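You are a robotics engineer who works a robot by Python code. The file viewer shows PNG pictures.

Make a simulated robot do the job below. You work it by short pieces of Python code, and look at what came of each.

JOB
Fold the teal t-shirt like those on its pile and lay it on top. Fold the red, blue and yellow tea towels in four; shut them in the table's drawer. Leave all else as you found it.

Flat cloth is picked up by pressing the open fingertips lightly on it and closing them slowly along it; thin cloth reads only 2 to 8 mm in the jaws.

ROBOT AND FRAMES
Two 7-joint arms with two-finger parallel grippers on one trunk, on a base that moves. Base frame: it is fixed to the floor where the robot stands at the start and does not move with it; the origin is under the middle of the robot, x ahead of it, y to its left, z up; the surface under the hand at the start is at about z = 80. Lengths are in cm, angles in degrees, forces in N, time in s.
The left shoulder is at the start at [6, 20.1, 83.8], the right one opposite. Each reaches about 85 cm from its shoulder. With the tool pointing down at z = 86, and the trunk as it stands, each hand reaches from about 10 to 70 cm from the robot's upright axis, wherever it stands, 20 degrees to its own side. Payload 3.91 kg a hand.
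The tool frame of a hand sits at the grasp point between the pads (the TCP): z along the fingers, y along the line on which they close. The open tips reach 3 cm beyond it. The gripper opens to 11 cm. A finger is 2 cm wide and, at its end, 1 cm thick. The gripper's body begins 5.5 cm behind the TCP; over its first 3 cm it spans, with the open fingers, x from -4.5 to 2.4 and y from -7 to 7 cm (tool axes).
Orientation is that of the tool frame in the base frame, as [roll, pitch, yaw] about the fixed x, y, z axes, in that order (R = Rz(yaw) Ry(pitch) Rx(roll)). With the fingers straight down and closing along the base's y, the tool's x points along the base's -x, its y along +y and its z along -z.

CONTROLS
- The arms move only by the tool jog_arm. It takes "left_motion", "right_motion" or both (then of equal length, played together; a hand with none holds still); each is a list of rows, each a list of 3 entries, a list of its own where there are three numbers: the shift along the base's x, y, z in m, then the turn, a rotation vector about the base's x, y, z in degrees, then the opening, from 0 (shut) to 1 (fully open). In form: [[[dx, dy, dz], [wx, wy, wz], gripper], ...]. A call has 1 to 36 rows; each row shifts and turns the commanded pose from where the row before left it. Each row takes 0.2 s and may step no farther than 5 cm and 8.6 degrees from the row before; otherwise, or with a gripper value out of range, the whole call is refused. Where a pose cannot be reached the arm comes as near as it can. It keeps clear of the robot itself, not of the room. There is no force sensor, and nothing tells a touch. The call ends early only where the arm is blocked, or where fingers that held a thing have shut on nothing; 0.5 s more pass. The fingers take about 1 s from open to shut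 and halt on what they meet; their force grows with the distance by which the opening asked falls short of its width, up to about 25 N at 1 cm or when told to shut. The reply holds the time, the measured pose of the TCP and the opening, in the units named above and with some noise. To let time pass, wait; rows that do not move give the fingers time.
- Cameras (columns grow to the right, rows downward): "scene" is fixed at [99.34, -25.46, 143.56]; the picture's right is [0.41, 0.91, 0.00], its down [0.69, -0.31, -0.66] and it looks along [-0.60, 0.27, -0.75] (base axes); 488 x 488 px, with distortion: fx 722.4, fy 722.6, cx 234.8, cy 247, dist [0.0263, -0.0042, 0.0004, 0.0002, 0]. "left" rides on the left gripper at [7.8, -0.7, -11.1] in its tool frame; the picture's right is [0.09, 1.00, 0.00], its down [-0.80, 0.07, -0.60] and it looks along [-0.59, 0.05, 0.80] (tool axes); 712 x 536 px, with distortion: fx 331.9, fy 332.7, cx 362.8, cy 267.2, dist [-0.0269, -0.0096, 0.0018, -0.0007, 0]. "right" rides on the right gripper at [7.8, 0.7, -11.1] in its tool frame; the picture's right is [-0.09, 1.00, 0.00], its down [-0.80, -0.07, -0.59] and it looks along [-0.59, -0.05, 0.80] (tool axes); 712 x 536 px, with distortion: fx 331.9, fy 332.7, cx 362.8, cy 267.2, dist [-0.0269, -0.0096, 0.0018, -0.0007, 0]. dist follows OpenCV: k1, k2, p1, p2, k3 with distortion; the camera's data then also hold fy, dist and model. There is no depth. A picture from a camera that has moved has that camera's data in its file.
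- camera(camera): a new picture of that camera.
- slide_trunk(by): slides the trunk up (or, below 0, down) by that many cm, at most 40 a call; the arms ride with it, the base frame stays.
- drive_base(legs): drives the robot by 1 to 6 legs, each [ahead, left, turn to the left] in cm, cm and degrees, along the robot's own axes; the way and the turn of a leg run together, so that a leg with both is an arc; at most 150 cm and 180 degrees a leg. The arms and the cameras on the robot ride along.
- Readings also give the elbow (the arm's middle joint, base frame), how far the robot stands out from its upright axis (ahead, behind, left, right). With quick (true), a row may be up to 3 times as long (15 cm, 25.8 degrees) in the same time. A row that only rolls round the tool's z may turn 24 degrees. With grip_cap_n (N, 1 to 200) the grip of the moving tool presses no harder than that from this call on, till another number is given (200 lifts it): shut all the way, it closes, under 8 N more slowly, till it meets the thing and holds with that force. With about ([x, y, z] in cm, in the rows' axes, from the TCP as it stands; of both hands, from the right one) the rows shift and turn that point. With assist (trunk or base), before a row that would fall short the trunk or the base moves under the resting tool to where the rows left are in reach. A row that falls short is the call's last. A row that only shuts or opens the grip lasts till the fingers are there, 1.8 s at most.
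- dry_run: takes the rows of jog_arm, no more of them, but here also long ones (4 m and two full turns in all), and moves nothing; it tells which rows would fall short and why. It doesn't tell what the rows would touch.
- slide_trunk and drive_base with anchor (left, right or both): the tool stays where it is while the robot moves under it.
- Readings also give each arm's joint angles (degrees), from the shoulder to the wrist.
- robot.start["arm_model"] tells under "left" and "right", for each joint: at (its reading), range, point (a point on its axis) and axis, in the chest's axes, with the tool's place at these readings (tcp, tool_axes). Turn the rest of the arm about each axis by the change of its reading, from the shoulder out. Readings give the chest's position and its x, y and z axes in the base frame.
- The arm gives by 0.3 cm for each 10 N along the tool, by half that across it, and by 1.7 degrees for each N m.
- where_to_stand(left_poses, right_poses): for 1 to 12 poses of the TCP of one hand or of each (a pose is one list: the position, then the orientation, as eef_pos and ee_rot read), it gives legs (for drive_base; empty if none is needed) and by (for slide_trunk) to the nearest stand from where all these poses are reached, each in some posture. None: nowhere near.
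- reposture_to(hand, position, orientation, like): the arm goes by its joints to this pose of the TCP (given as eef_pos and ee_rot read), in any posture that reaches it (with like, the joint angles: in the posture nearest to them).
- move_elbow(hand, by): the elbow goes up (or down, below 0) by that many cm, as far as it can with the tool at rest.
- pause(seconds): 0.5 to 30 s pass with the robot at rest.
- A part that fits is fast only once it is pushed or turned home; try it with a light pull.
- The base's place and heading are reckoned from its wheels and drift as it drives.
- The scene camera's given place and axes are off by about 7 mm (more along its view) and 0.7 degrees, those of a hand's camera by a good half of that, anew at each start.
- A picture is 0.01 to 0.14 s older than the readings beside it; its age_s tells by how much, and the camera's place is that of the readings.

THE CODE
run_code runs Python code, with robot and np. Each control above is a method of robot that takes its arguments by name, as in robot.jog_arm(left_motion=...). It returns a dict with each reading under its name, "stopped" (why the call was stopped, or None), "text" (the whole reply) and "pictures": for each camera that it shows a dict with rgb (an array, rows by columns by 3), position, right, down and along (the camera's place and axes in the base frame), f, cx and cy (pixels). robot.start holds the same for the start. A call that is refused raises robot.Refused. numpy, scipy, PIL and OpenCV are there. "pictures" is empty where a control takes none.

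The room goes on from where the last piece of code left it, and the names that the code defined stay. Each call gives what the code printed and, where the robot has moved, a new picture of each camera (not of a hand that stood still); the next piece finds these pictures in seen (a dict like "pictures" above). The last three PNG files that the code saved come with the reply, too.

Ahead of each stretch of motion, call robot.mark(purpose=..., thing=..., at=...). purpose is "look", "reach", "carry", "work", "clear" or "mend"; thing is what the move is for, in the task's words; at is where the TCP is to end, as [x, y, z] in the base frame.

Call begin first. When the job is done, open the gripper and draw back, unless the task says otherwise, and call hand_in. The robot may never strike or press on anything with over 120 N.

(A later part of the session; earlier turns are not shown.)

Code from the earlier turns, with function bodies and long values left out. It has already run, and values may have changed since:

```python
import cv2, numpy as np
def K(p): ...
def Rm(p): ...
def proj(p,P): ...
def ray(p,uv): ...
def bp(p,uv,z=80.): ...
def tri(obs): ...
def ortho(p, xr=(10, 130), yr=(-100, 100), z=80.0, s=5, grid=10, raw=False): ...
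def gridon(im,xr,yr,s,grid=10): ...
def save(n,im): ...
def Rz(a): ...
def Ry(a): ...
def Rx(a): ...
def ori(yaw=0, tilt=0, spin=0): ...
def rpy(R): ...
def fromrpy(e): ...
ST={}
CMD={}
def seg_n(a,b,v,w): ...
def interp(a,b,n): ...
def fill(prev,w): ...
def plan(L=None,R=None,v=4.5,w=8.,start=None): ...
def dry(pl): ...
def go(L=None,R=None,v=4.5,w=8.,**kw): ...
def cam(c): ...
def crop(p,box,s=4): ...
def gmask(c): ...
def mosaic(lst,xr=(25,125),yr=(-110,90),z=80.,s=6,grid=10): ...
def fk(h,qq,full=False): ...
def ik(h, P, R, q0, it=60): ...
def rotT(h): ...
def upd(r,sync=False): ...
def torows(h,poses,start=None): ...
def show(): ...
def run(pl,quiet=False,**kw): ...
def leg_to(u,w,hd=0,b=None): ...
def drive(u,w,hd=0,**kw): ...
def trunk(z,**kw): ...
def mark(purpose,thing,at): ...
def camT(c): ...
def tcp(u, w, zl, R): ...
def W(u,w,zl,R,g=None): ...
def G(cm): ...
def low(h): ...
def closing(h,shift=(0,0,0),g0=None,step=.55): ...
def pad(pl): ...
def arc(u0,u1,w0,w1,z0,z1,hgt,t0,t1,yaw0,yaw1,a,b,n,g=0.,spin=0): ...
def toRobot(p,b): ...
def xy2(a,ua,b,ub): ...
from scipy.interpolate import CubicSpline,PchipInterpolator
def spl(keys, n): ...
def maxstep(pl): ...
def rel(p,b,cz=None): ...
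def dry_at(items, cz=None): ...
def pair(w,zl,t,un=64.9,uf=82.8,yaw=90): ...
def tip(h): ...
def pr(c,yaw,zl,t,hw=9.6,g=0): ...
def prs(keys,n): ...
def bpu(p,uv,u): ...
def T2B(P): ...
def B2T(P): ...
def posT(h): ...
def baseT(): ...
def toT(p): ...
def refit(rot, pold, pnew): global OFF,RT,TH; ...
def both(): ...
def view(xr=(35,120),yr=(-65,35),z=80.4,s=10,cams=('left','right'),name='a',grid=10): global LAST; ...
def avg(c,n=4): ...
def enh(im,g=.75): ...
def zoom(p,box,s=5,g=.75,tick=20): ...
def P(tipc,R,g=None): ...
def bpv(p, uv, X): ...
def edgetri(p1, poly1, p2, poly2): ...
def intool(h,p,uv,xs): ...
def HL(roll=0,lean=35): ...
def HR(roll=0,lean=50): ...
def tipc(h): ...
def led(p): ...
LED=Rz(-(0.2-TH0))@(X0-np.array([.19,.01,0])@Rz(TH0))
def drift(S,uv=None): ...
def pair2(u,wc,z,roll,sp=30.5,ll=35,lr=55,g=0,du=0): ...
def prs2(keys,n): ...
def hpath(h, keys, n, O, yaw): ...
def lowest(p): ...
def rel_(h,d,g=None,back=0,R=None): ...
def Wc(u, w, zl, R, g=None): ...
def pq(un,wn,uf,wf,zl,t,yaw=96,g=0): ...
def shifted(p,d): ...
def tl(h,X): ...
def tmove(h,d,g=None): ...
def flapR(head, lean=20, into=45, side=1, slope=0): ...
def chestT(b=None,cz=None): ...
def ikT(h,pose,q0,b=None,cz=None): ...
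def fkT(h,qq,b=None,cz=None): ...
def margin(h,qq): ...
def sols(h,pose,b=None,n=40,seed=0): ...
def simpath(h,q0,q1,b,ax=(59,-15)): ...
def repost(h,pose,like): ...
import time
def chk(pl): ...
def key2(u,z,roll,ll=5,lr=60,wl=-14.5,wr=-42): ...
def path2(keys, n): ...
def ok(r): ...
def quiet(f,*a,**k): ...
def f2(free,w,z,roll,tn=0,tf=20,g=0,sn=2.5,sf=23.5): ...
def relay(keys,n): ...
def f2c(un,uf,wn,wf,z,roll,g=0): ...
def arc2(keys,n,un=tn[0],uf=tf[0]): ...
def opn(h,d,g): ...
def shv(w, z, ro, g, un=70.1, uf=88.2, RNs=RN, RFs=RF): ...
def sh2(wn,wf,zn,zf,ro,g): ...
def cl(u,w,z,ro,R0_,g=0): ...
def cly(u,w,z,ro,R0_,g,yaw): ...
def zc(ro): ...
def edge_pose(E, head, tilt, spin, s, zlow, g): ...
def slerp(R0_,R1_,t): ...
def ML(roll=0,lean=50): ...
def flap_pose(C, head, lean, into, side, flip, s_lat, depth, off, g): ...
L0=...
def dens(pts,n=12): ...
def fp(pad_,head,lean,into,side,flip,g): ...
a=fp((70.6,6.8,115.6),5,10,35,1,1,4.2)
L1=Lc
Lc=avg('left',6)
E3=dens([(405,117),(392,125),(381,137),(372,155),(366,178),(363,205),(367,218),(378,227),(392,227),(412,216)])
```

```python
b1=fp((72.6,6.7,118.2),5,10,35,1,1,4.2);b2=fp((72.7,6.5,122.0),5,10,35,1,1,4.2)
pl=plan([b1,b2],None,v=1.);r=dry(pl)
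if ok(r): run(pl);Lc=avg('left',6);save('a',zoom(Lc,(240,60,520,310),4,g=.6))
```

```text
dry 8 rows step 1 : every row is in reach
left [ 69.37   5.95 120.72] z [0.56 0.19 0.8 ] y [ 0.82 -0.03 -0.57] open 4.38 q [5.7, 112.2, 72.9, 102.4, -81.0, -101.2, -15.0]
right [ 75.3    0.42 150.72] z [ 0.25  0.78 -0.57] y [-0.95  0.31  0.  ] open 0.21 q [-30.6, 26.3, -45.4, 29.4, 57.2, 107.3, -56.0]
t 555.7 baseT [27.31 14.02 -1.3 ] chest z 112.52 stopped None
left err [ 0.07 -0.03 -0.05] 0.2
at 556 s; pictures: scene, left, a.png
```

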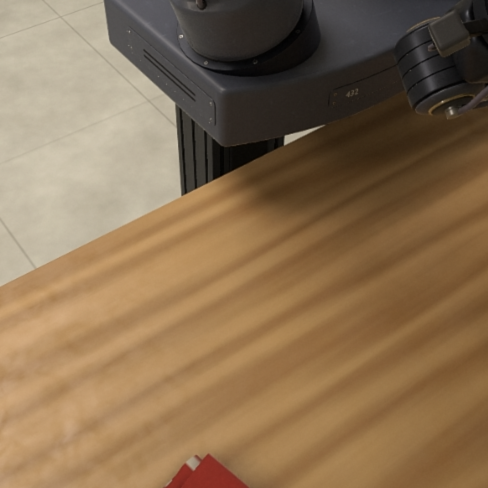

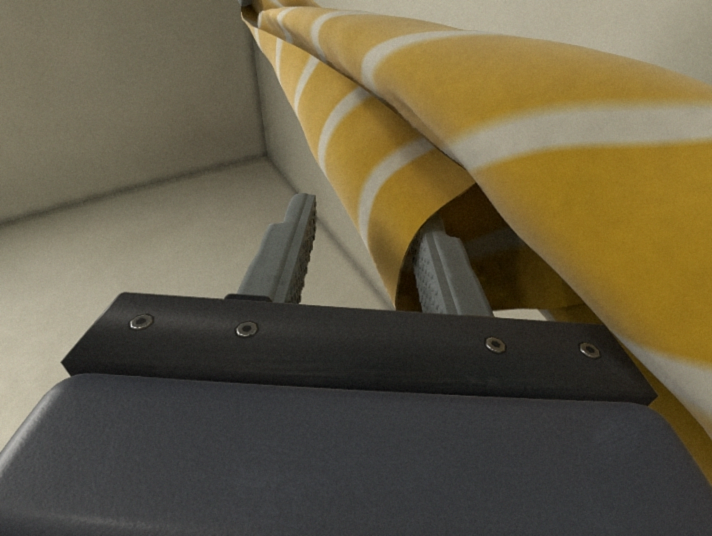

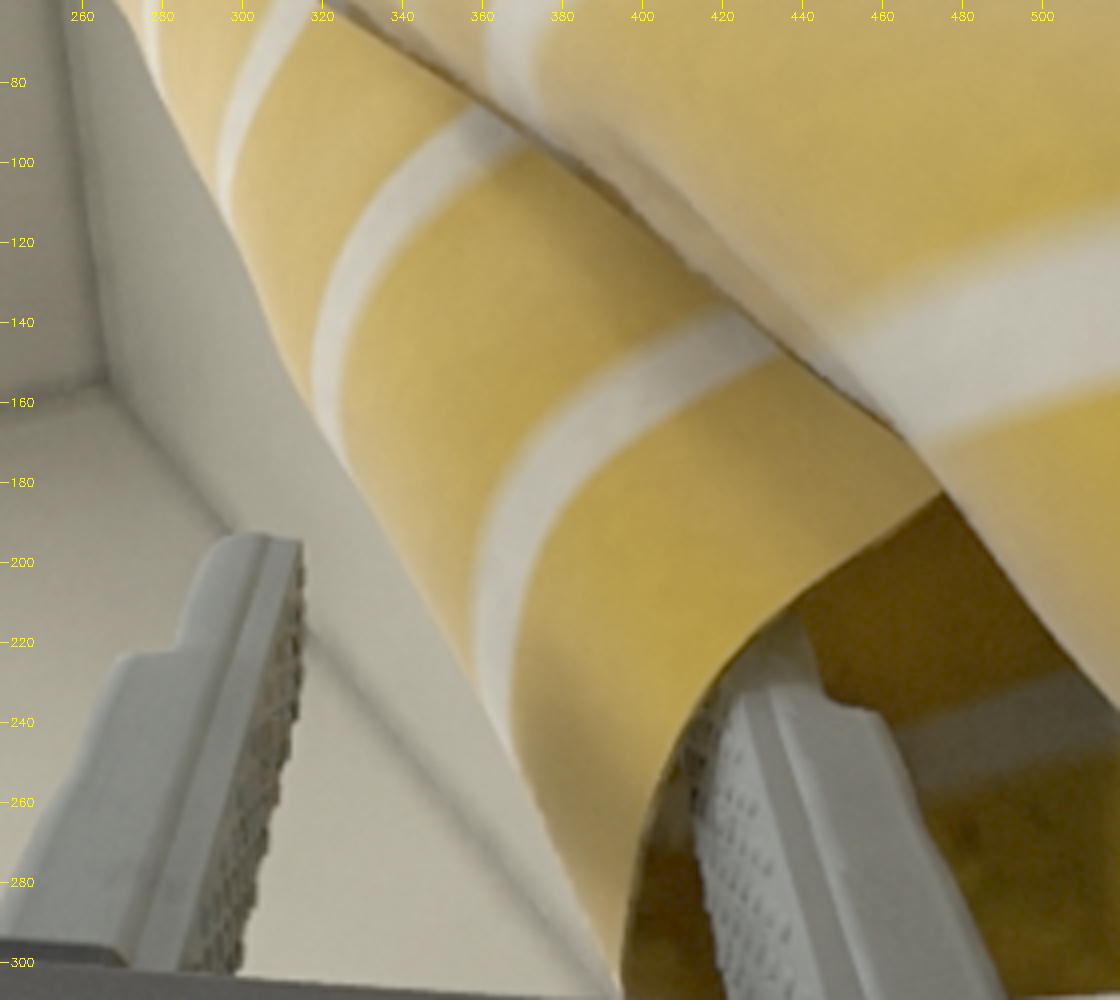

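```python
b3=fp((72.9,6.3,123.1),5,10,35,1,1,4.2)
go([b3],None,v=.6,quiet=True);run({'left':closing('left',CMD['left'][1][:,1]*1.0,step=.8)});Lc=avg('left',6);save('a',zoom(Lc,(240,60,520,310),4,g=.6))
print(tipc('left'),tipc('right'),np.linalg.norm(tipc('left')-tipc('right')))
```

```text
left [ 70.42   5.75 121.24] z [0.56 0.19 0.8 ] y [ 0.82 -0.03 -0.57] open 0.21 q [5.4, 111.4, 73.9, 101.0, -79.6, -100.2, -13.9]
right [ 75.29   0.43 150.71] z [ 0.25  0.78 -0.57] y [-0.95  0.31  0.  ] open 0.21 q [-30.6, 26.3, -45.4, 29.4, 57.1, 107.3, -56.0]
t 558.6 baseT [27.31 14.02 -1.3 ] chest z 112.52 stopped None
left err [ 0.1  -0.01 -0.06] 0.4
[ 71.99281275   6.33061046 123.72134877] [ 76.   3. 149.] 25.810089567360325
at 559 s; pictures: scene, left, a.png
```

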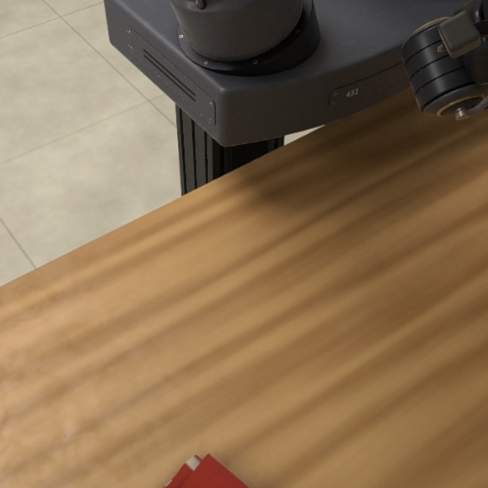

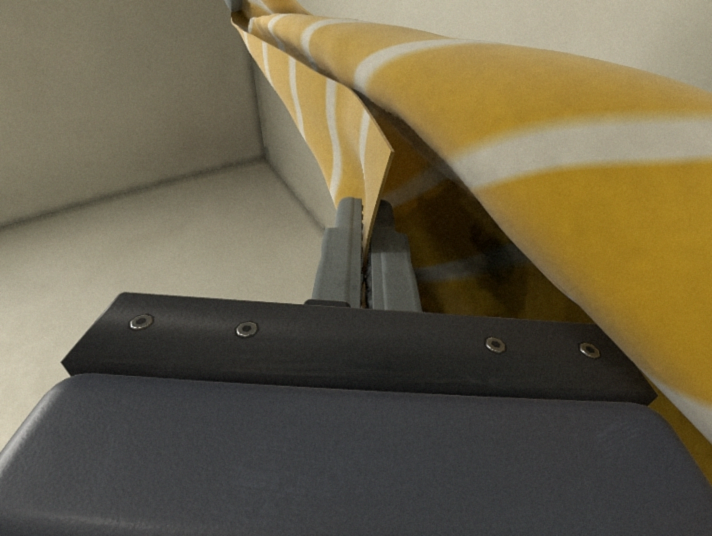

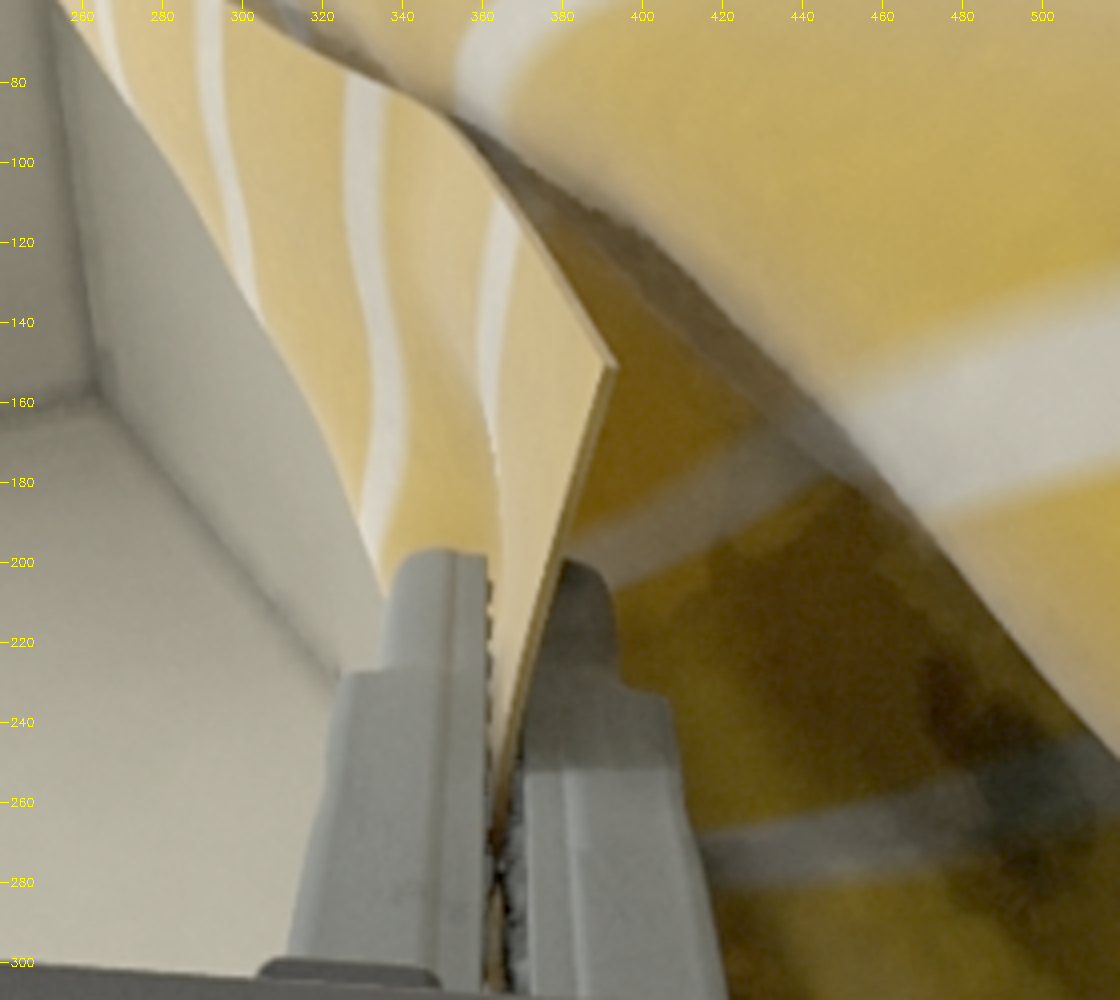

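```python
Hf=HL(20,55);L_=CMD['left'][1];R_=CMD['right'][1]
Lw=[P((69,11,125),slerp(L_,Hf,.2),0),P((68,19.5,130),slerp(L_,Hf,.55),0),P((68,26.5,139),Hf,0)]
Rw=[P((74,2,147),slerp(R_,HR(20,50),.2),0),P((71,1,143),slerp(R_,HR(20,50),.55),0),P((68,.5,139),HR(20,50),0)]
SP=plan(Lw,Rw,v=3.5,w=8);chk(SP);r=dry(SP)
```

```text
span [25.2 24.8 24.5 24.3 23.5 22.9 22.6 22.4 22.5 22.8 22.7 22.7 22.8 23.1
 23.6 24.2 25.  26. ]
dry 18 rows step 1 : every row is in reach
at 559 s; pictures: scene
```

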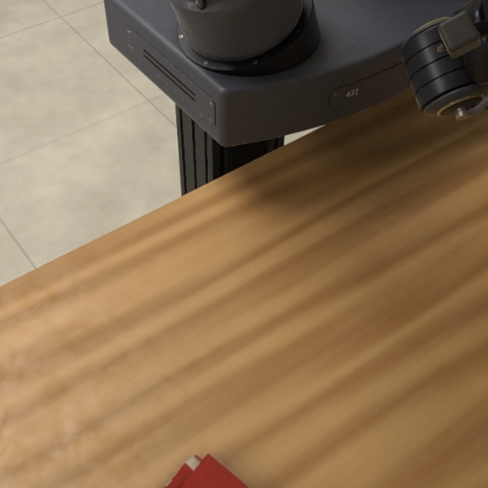

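```python
mark('work','yellow tea towel',Rw[-1][0]);run(SP,quiet=True);drive(6,-3,0)
S=avg('scene');print(tipc('left'),tipc('right'))
try: print(drift(S))
except Exception as e: print(e)
```

```text
left [ 45.86  13.01 140.52] z [ 0.2  -0.82 -0.54] y [-0.94 -0.   -0.34] open 0.21 q [38.3, 58.1, 139.8, 78.3, 124.4, -100.0, -31.2]
right [ 46.01 -17.84 140.87] z [ 0.21  0.77 -0.6 ] y [-0.94 -0.01 -0.34] open 0.21 q [-52.7, 0.8, -46.4, 74.1, 30.3, 88.6, -92.9]
t 567.0 baseT [ 5.42 -2.23 -0.9 ] chest z 112.48 stopped None
[ 46.45640681  10.55848694 138.89146856] [ 46.62616872 -15.52452269 139.06404763]
list index out of range
at 570 s; pictures: scene, right, left
```

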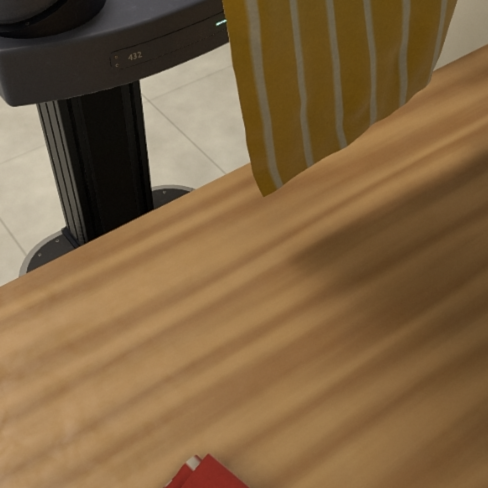

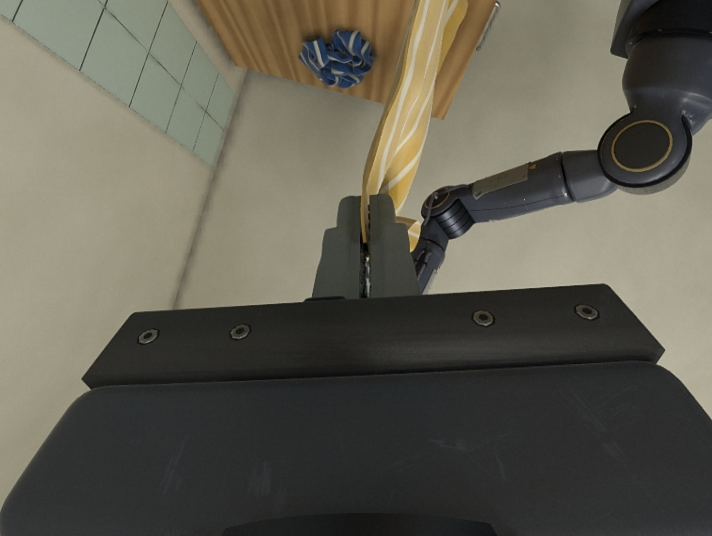

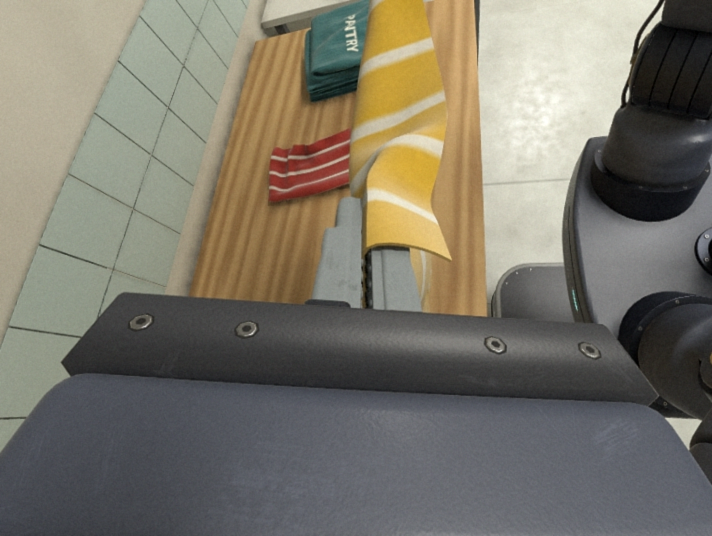

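```python
S=avg('scene',6);save('a',zoom(S,(200,0,488,220),4,g=.6))
for u in (45,47,49): print(u,bpu(S,[(266,196),(280,187),(312,164),(343,148),(374,123),(404,105),(431,80)],u).tolist())
X=bp(S,[(221,218-200)],ST['chest position'][2]-20.4);b=baseT();print(X,Rz(b[2])@LED+[b[0],b[1],0])
Lc=avg('left');save('b',zoom(Lc,(300,0,500,310),3.5,g=.9))
```

```text
45 [[45.0, -7.0, 83.7], [45.0, -5.0, 84.0], [45.0, -0.1, 85.0], [45.0, 4.8, 85.0], [45.0, 9.7, 86.6], [45.0, 14.7, 87.0], [45.0, 18.9, 88.9]]
47 [[47.0, -8.7, 86.3], [47.0, -6.7, 86.6], [47.0, -2.1, 87.6], [47.0, 2.6, 87.5], [47.0, 7.3, 89.0], [47.0, 12.1, 89.4], [47.0, 16.1, 91.3]]
49 [[49.0, -10.3, 88.9], [49.0, -8.4, 89.1], [49.0, -4.0, 90.1], [49.0, 0.5, 90.0], [49.0, 4.9, 91.5], [49.0, 9.5, 91.9], [49.0, 13.4, 93.6]]
[[22.01  3.01 92.08]] [22.94897127  3.27072323 88.3       ]
at 571 s; pictures: a.png, b.png
```

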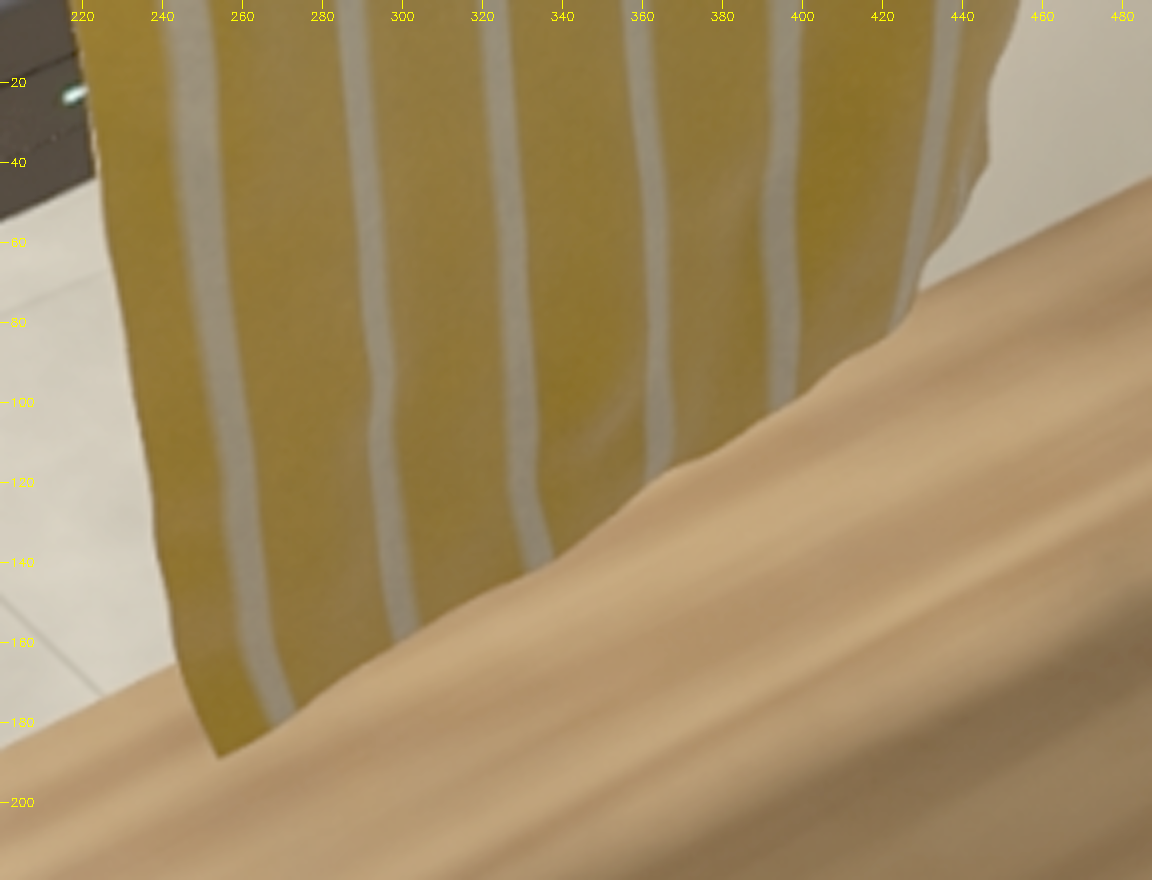

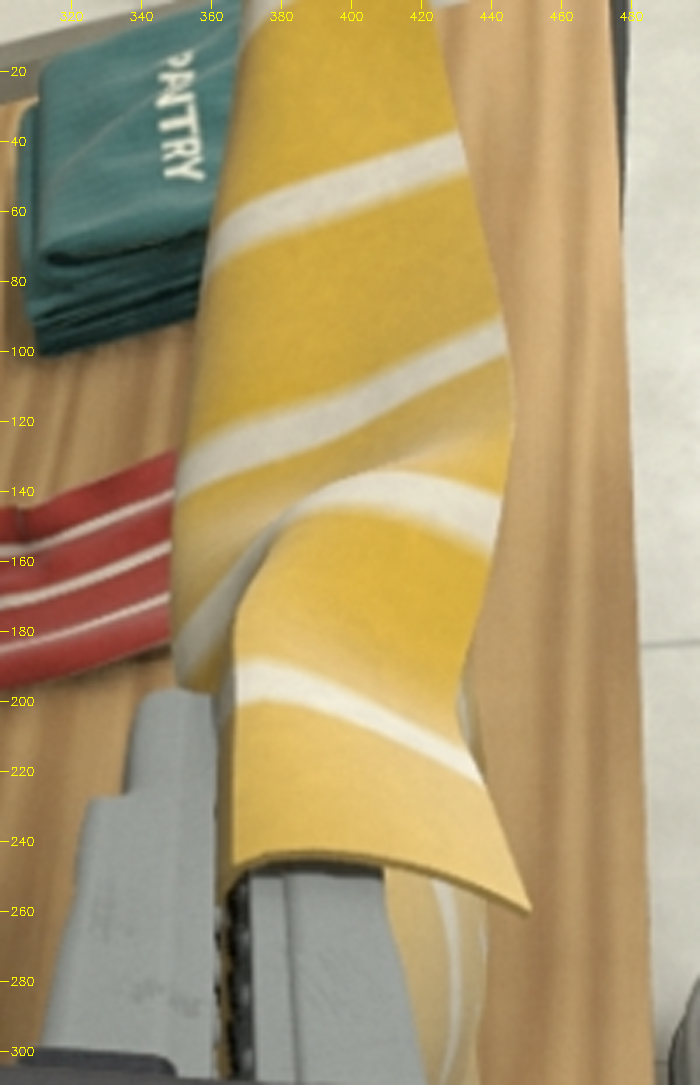

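```python
ims=[]
for i in range(3):
    S=camT('scene');ims.append(S['rgb'][:230,150:]);time.sleep(.4)
save('a',np.vstack(ims))
for u in (45,47,49): print(u,bpu(S,[(254,189),(217,0),(247,0),(270,178),(287,0),(322,0),(359,0),(396,0),(437,0)],u).tolist())
```

```text
45 [[45.0, -8.9, 85.9], [45.0, -13.4, 110.9], [45.0, -10.2, 109.8], [45.0, -6.6, 86.3], [45.0, -5.6, 108.3], [45.0, -1.2, 106.8], [45.0, 3.9, 105.0], [45.0, 9.5, 103.1], [45.0, 16.4, 100.7]]
47 [[47.0, -10.4, 88.4], [47.0, -14.8, 112.3], [47.0, -11.8, 111.3], [47.0, -8.2, 88.8], [47.0, -7.3, 109.8], [47.0, -3.1, 108.3], [47.0, 1.8, 106.7], [47.0, 7.2, 104.8], [47.0, 13.7, 102.6]]
49 [[49.0, -12.0, 90.9], [49.0, -16.2, 113.7], [49.0, -13.3, 112.7], [49.0, -9.9, 91.3], [49.0, -9.0, 111.3], [49.0, -5.0, 109.9], [49.0, -0.3, 108.3], [49.0, 4.8, 106.6], [49.0, 11.1, 104.4]]
at 571 s; pictures: a.png
```

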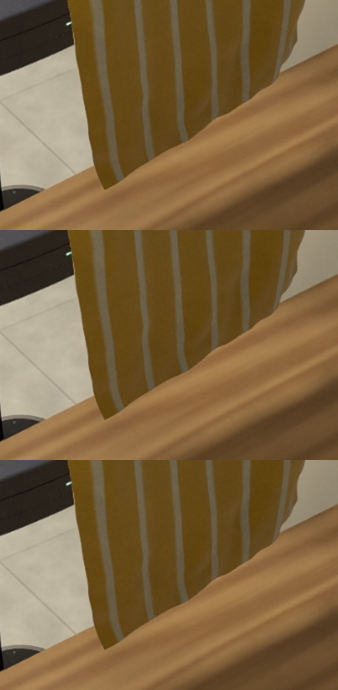

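```python
print(tipc('left'),tipc('right'))
def key2(u,z,roll,ll=5,lr=60,wl=-14.5,wr=-42): return P((u,wl,z),HL(roll,ll),0),P((u,wr,z),HR(roll,lr),0)
k0=key2(46.5,138,20,78,48,11,-15.8)
pl=plan([k0[0]],[k0[1]],v=1.,w=6);dry(pl)
b0=tuple(baseT());b1=(17.4,-2.3,-.9)
it=[(b0,*k0),(b0,*key2(50,131,20,78,48,11,-15.8)),(b0,*key2(56,124,20,78,48,11,-15.8)),(b1,*key2(75,114,25,72,48,11,-15.8)),(b1,*key2(82,103,30,62,48,11,-15.8)),(b1,*key2(70,95,30,55,45,11,-15.8)),(b1,*key2(58,83.3,50,36,36,11,-15.8))]
dry_at(it);print(lowest(it[-1][1]),lowest(it[-1][2]))
```

```text
[ 46.45640681  10.55848694 138.89146856] [ 46.62616872 -15.52452269 139.06404763]
dry 4 rows step 1 : every row is in reach
dry 7 rows step 1 : every row is in reach
81.5 81.5
at 571 s; pictures: scene
```

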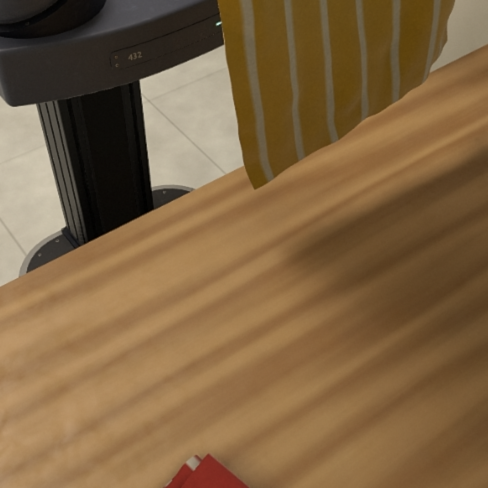

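```python
run(pl);S=avg('scene',3);save('a',zoom(S,(170,0,488,240),3.5,g=.6))
```

```text
left [ 46.32  13.99 138.58] z [ 0.07 -0.98 -0.2 ] y [-0.94  0.   -0.34] open 0.21 q [47.4, 71.0, 139.4, 87.2, 136.3, -81.6, -38.9]
right [ 45.84 -18.03 139.86] z [ 0.23  0.75 -0.63] y [-0.94 -0.   -0.34] open 0.21 q [-53.7, -1.2, -45.3, 76.9, 26.2, 85.8, -91.8]
t 572.3 baseT [ 5.41 -2.23 -0.9 ] chest z 112.65 stopped None
left err [ 0.03  0.06 -0.01] 0.2
right err [ 0.03 -0.   -0.03] 0.3
at 574 s; pictures: scene, right, left, a.png
```

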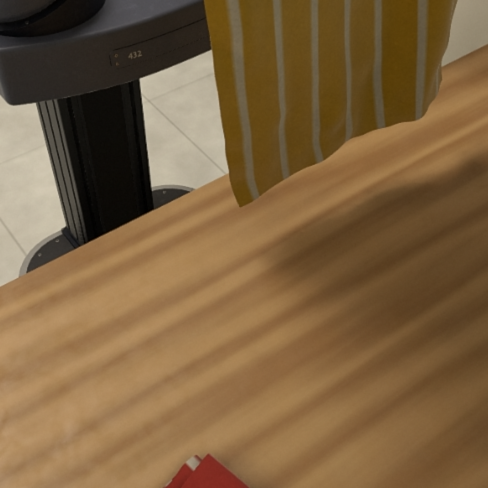

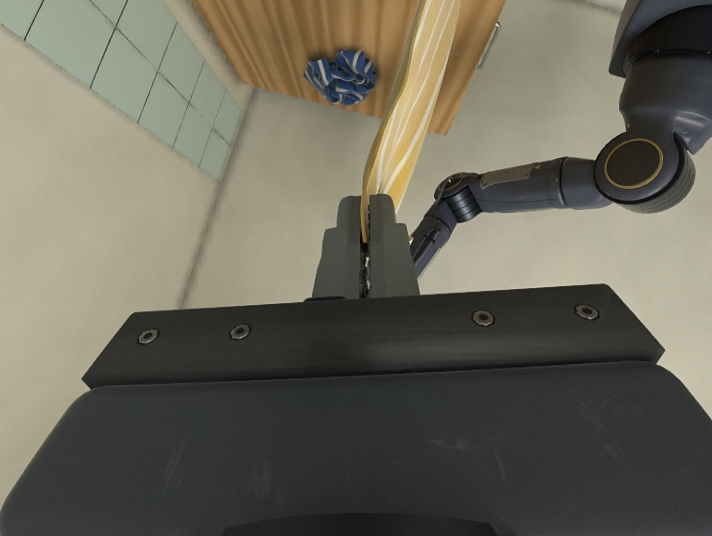

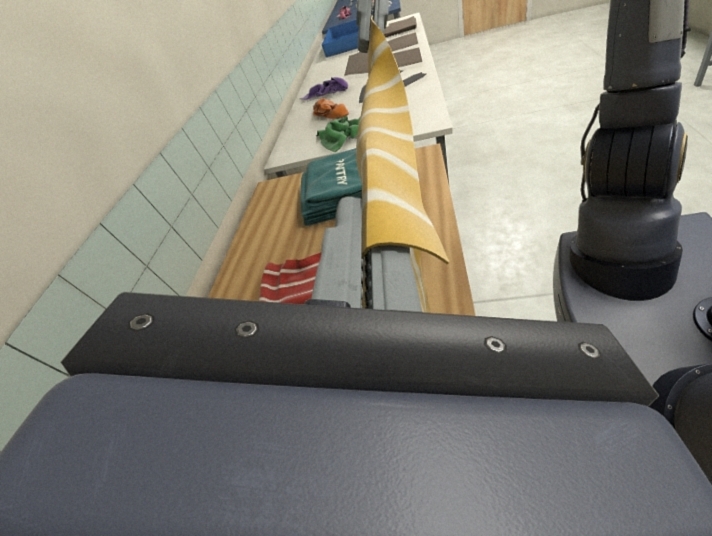

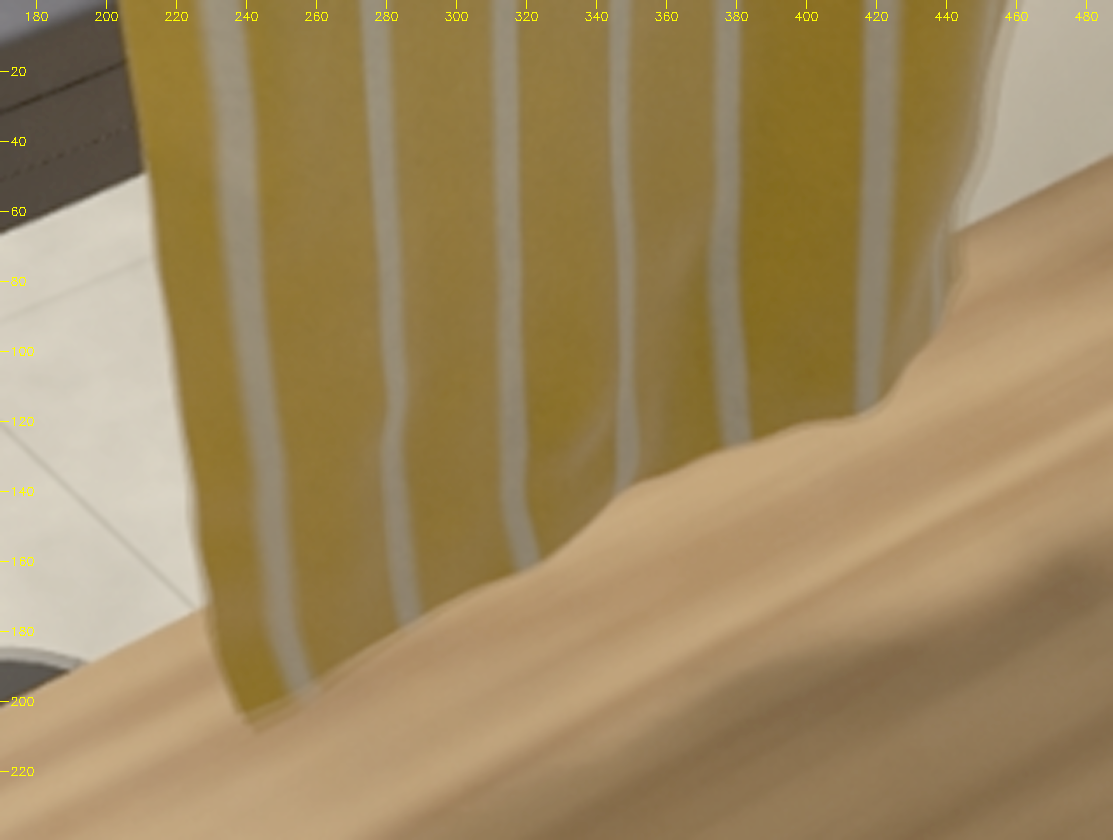

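```python
def path3(keys,n):
    # uL,wL,zL,leanL, uR,wR,zR,leanR, roll
    k=np.array(keys,float);f=PchipInterpolator(np.arange(len(k)),k);L=[];R=[]
    for x in f(np.linspace(0,len(k)-1,n+1)[1:]):
        L.append(list(P(x[:3],HL(x[8],x[3]),0)));R.append(list(P(x[4:7],HR(x[8],x[7]),0)))
    return {'left':L,'right':R}
pl=path3([(46.5,11,138,78,46.5,-15.8,138,48,20),(47,10.9,134.5,78,47,-15.7,136.5,48,20),(51,10.9,129.5,78,51,-15.7,131.5,48,20),(58,10.9,123,78,58,-15.7,125,48,20)],12)
r=dry(pl)
if ok(r): run(pl)
```

```text
dry 12 rows step 1 : every row is in reach
left [ 57.73  13.89 123.57] z [ 0.07 -0.98 -0.2 ] y [-0.94  0.   -0.34] open 0.21 q [46.2, 88.4, 127.8, 81.8, 126.6, -83.1, -59.8]
right [ 57.25 -17.95 126.9 ] z [ 0.23  0.75 -0.63] y [-0.94 -0.   -0.34] open 0.21 q [-33.7, 22.4, -48.8, 78.7, 48.9, 81.5, -120.0]
t 576.7 baseT [ 5.41 -2.23 -0.9 ] chest z 112.51 stopped None
left err [-0.06  0.05 -0.02] 0.2
right err [-0.07 -0.02  0.01] 0.2
at 577 s; pictures: scene, right, left
```

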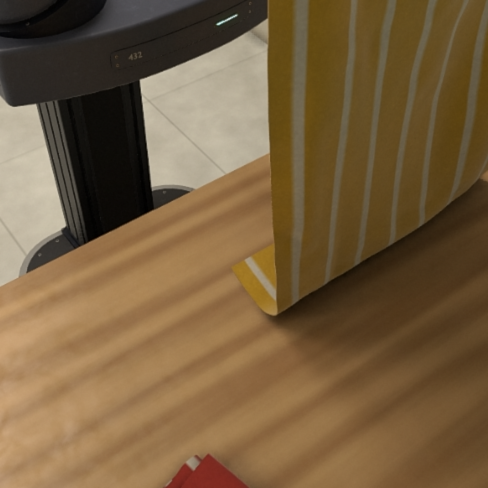

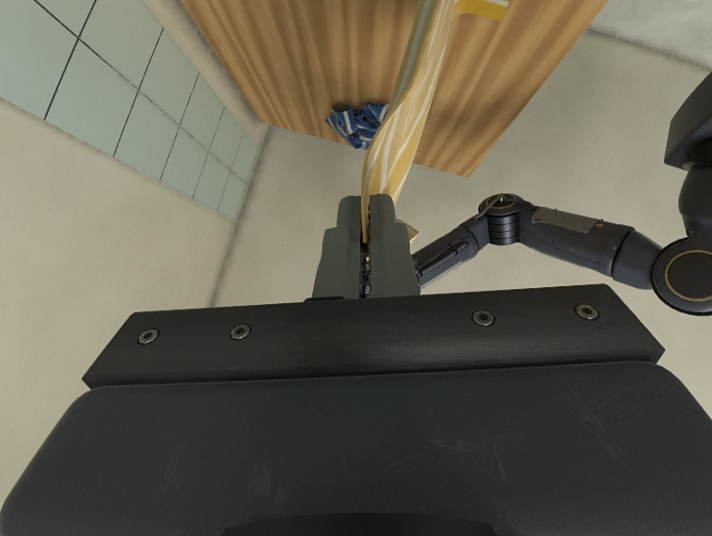

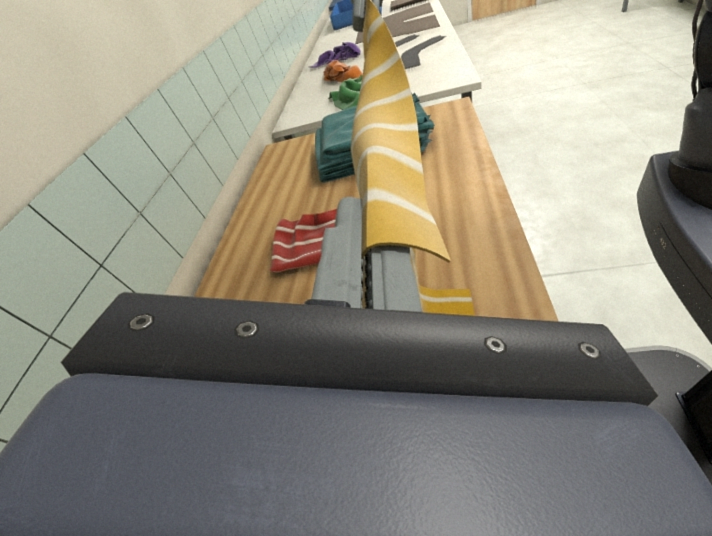

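```python
S=avg('scene');Rc=avg('right');Lc=avg('left')
save('a',zoom(Rc,(420,0,540,60),8));save('b',zoom(Lc,(400,270,500,330),8))
print(bp(S,[(233,267),(247,259),(273,244)],80.15),bp(Rc,[(501,21),(508,3),(457,14)],80.15),bp(Lc,[(472,290),(420,287),(472,300)],80.15))
for ll in (65,50):
    it=[key2(67,114,25,72,48,11,-15.8),key2(76,103,35,ll,48,11,-15.8),key2(64,95,35,50,45,11,-15.8),key2(52,83.3,50,36,36,11,-15.8)]
    dry({'left':[x[0] for x in it],'right':[x[1] for x in it]})
```

```text
[[ 49.06 -14.79  80.15]
 [ 49.04 -12.78  80.15]
 [ 49.    -8.95  80.15]] [[49.66 17.86 80.15]
 [49.75 14.43 80.15]
 [56.8  18.43 80.15]] [[ 48.46 -15.51  80.15]
 [ 58.07 -18.    80.15]
 [ 48.89 -13.27  80.15]]
dry 4 rows step 1 : every row is in reach
dry 4 rows step 1 : every row is in reach
at 579 s; pictures: scene, a.png, b.png
```

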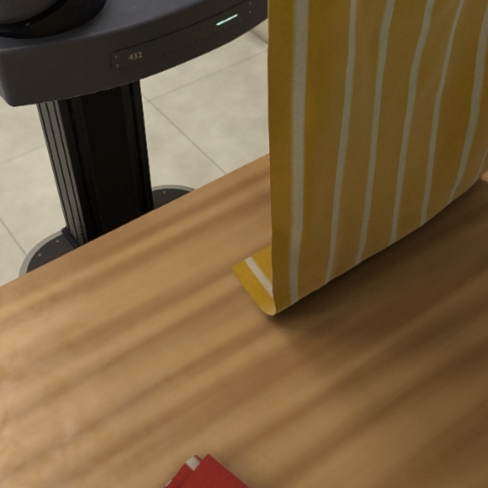

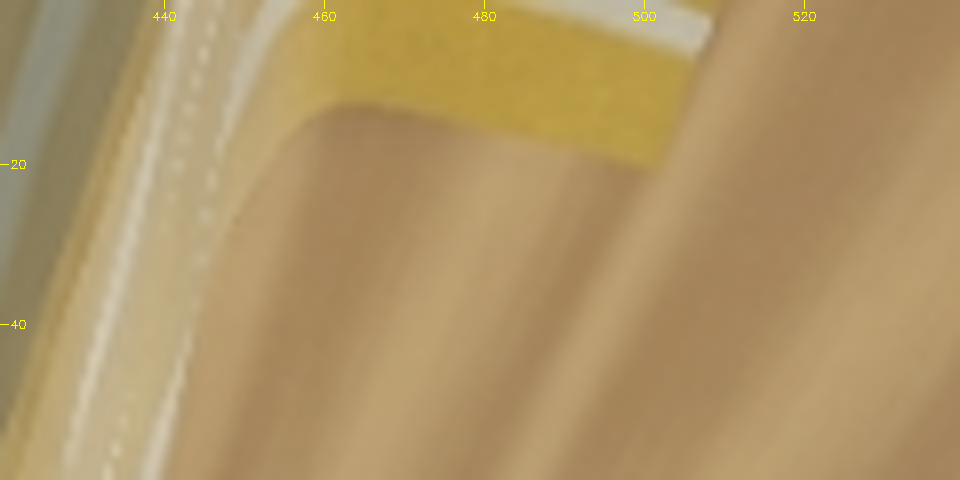

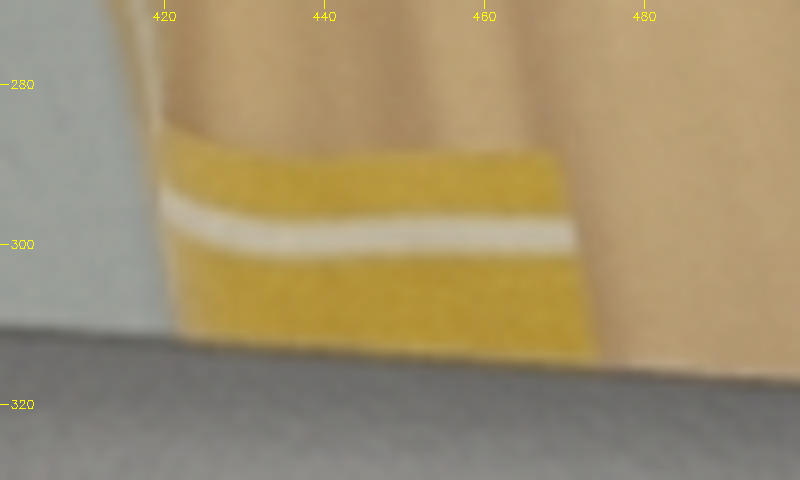

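```python
pl=path3([(58,10.9,123,78,58,-15.7,125,48,20),(67.5,11.8,113,72,67.5,-14.8,114.6,48,25),(77.5,12.6,102.5,62,77.5,-14,103.8,46,32)],10)
r=dry(pl)
if ok(r):
    run(pl);S=avg('scene');Rc=avg('right');Lc=avg('left')
    save('a',np.hstack([ortho(S,(42,90),(-24,26),80.2,12,5),ortho(Rc,(42,90),(-24,26),80.2,12,5),ortho(Lc,(42,90),(-24,26),80.2,12,5)]))
```

```text
dry 10 rows step 1 : every row is in reach
left [ 76.78  15.26 103.74] z [ 0.25 -0.88 -0.4 ] y [-0.85 -0.   -0.53] open 0.21 q [31.5, 93.3, 115.7, 39.3, 110.1, -81.5, -105.9]
right [ 76.4  -16.18 105.56] z [ 0.37  0.72 -0.59] y [-0.85 -0.   -0.53] open 0.21 q [-9.6, 60.5, -36.2, 54.3, 70.7, 67.0, -142.7]
t 582.5 baseT [ 5.41 -2.23 -0.9 ] chest z 112.46 stopped None
left err [0.02 0.02 0.05] 0.2
right err [ 0.   -0.02 -0.01] 0.2
at 584 s; pictures: scene, right, left, a.png
```

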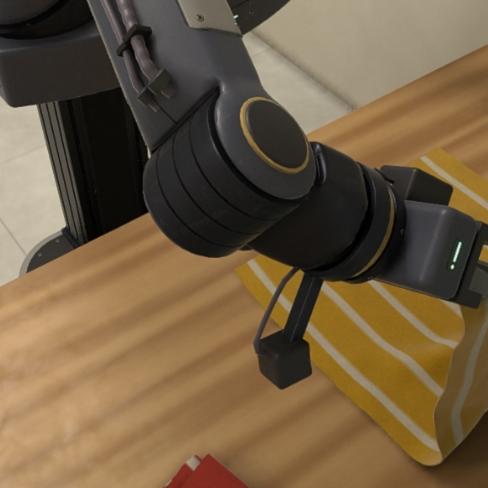

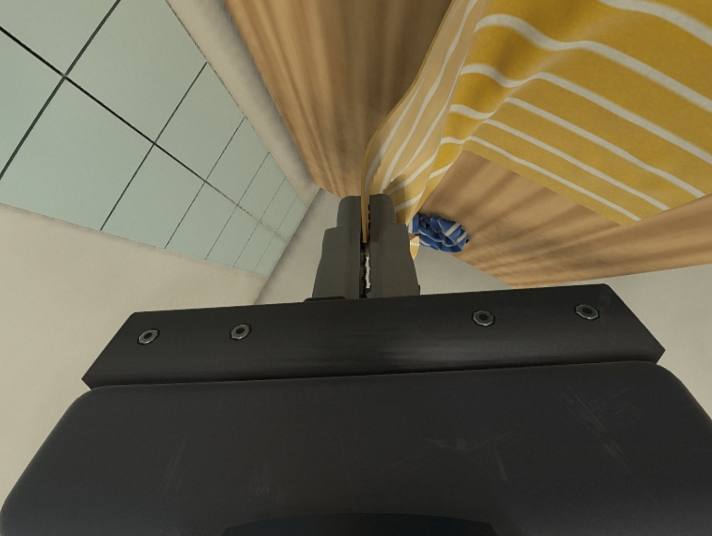

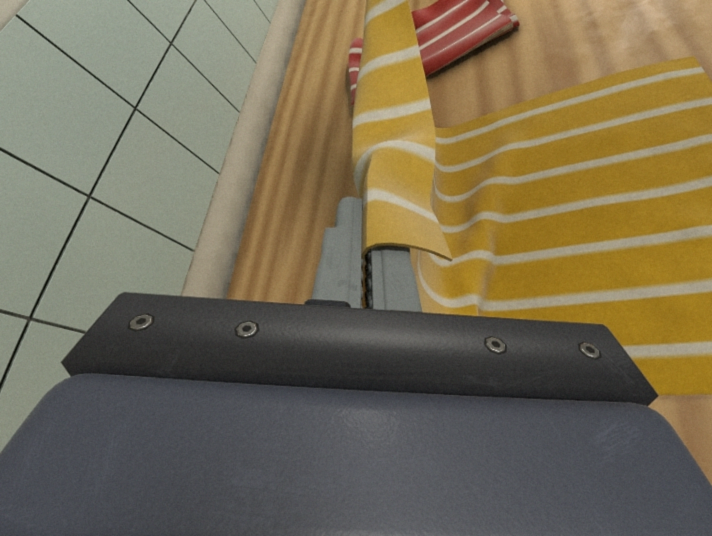

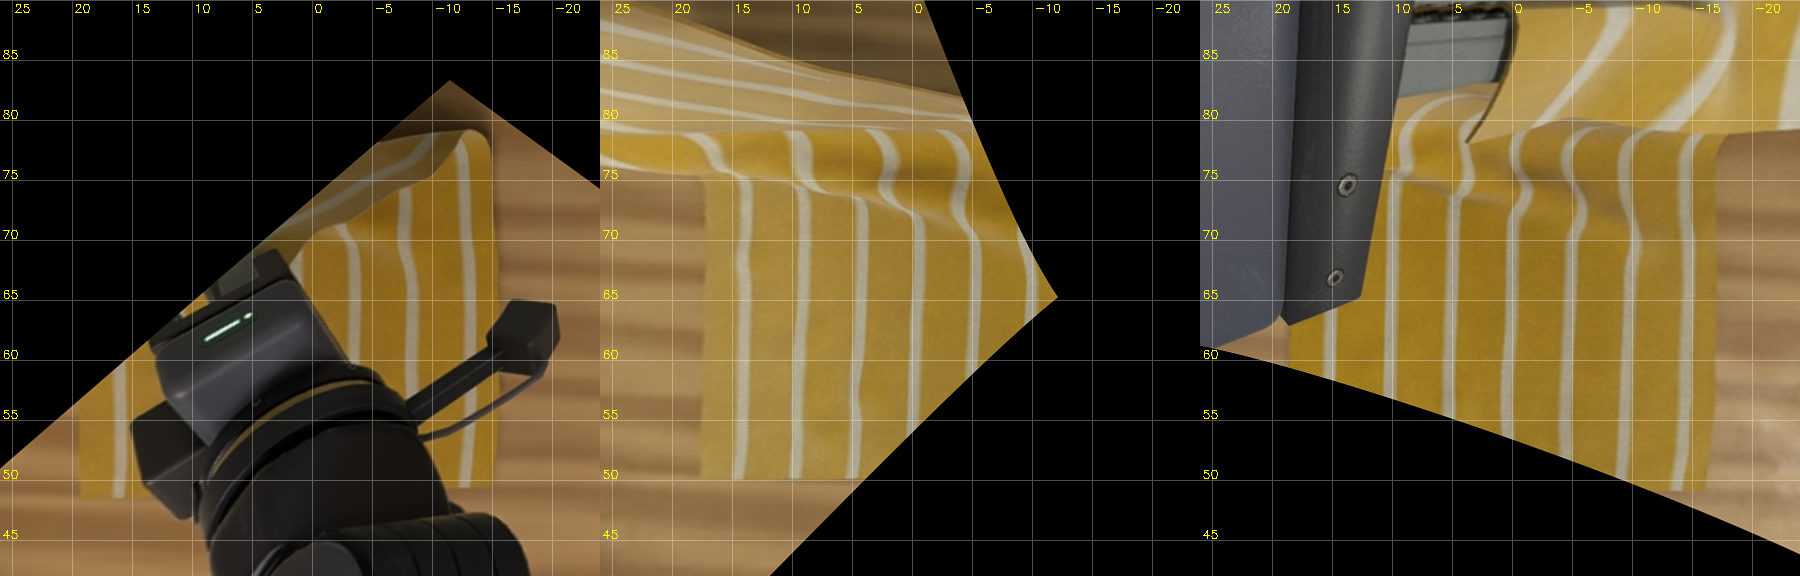

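```python
pl=path3([(77.5,12.6,102.5,62,77.5,-14,103.8,46,32),(77.8,13.4,100.8,66,76.5,-13.5,104,46,32),(72.5,13.8,98.8,66,70.5,-13.2,101.8,46,32),(65,14,93.8,60,62,-13.1,96,45,35),(58.5,14.1,87.5,50,55,-13.1,88.5,42,42),(55.2,14.1,84.2,42,51.8,-13.1,83.8,38,48)],19)
print(maxstep(pl),[lowest(pl[h][-1]) for h in pl]);r=dry(pl)
if ok(r):
    mark('work','yellow tea towel',pl['right'][-1][0]);run(pl);S=avg('scene');Rc=avg('right');Lc=avg('left')
    save('a',np.hstack([ortho(S,(42,90),(-24,26),80.3,12,5),ortho(Rc,(42,90),(-24,26),80.3,12,5),ortho(Lc,(42,90),(-24,26),80.3,12,5)]));save('b',zoom(S,(170,90,488,400),3.4,g=.7))
```

```text
{'left': (np.float64(2.7), np.float64(3.5)), 'right': (np.float64(3.0), np.float64(2.2))} [82.2, 82.1]
dry 19 rows step 1 : every row is in reach
left [53.54 16.13 85.71] z [ 0.55 -0.67 -0.5 ] y [-0.67  0.   -0.75] open 0.21 q [84.0, 100.1, 75.0, 112.5, 84.4, -34.8, -90.4]
right [ 50.02 -14.93  85.37] z [ 0.58  0.62 -0.53] y [-0.67 -0.01 -0.74] open 0.21 q [63.4, 76.1, 46.7, 122.5, 1.8, -16.6, -168.0]
t 588.6 baseT [ 5.41 -2.23 -0.9 ] chest z 112.37 stopped None
left err [-0.    0.02  0.02] 0.2
right err [-0.02  0.02 -0.01] 0.4
at 589 s; pictures: scene, right, left, a.png, b.png
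```

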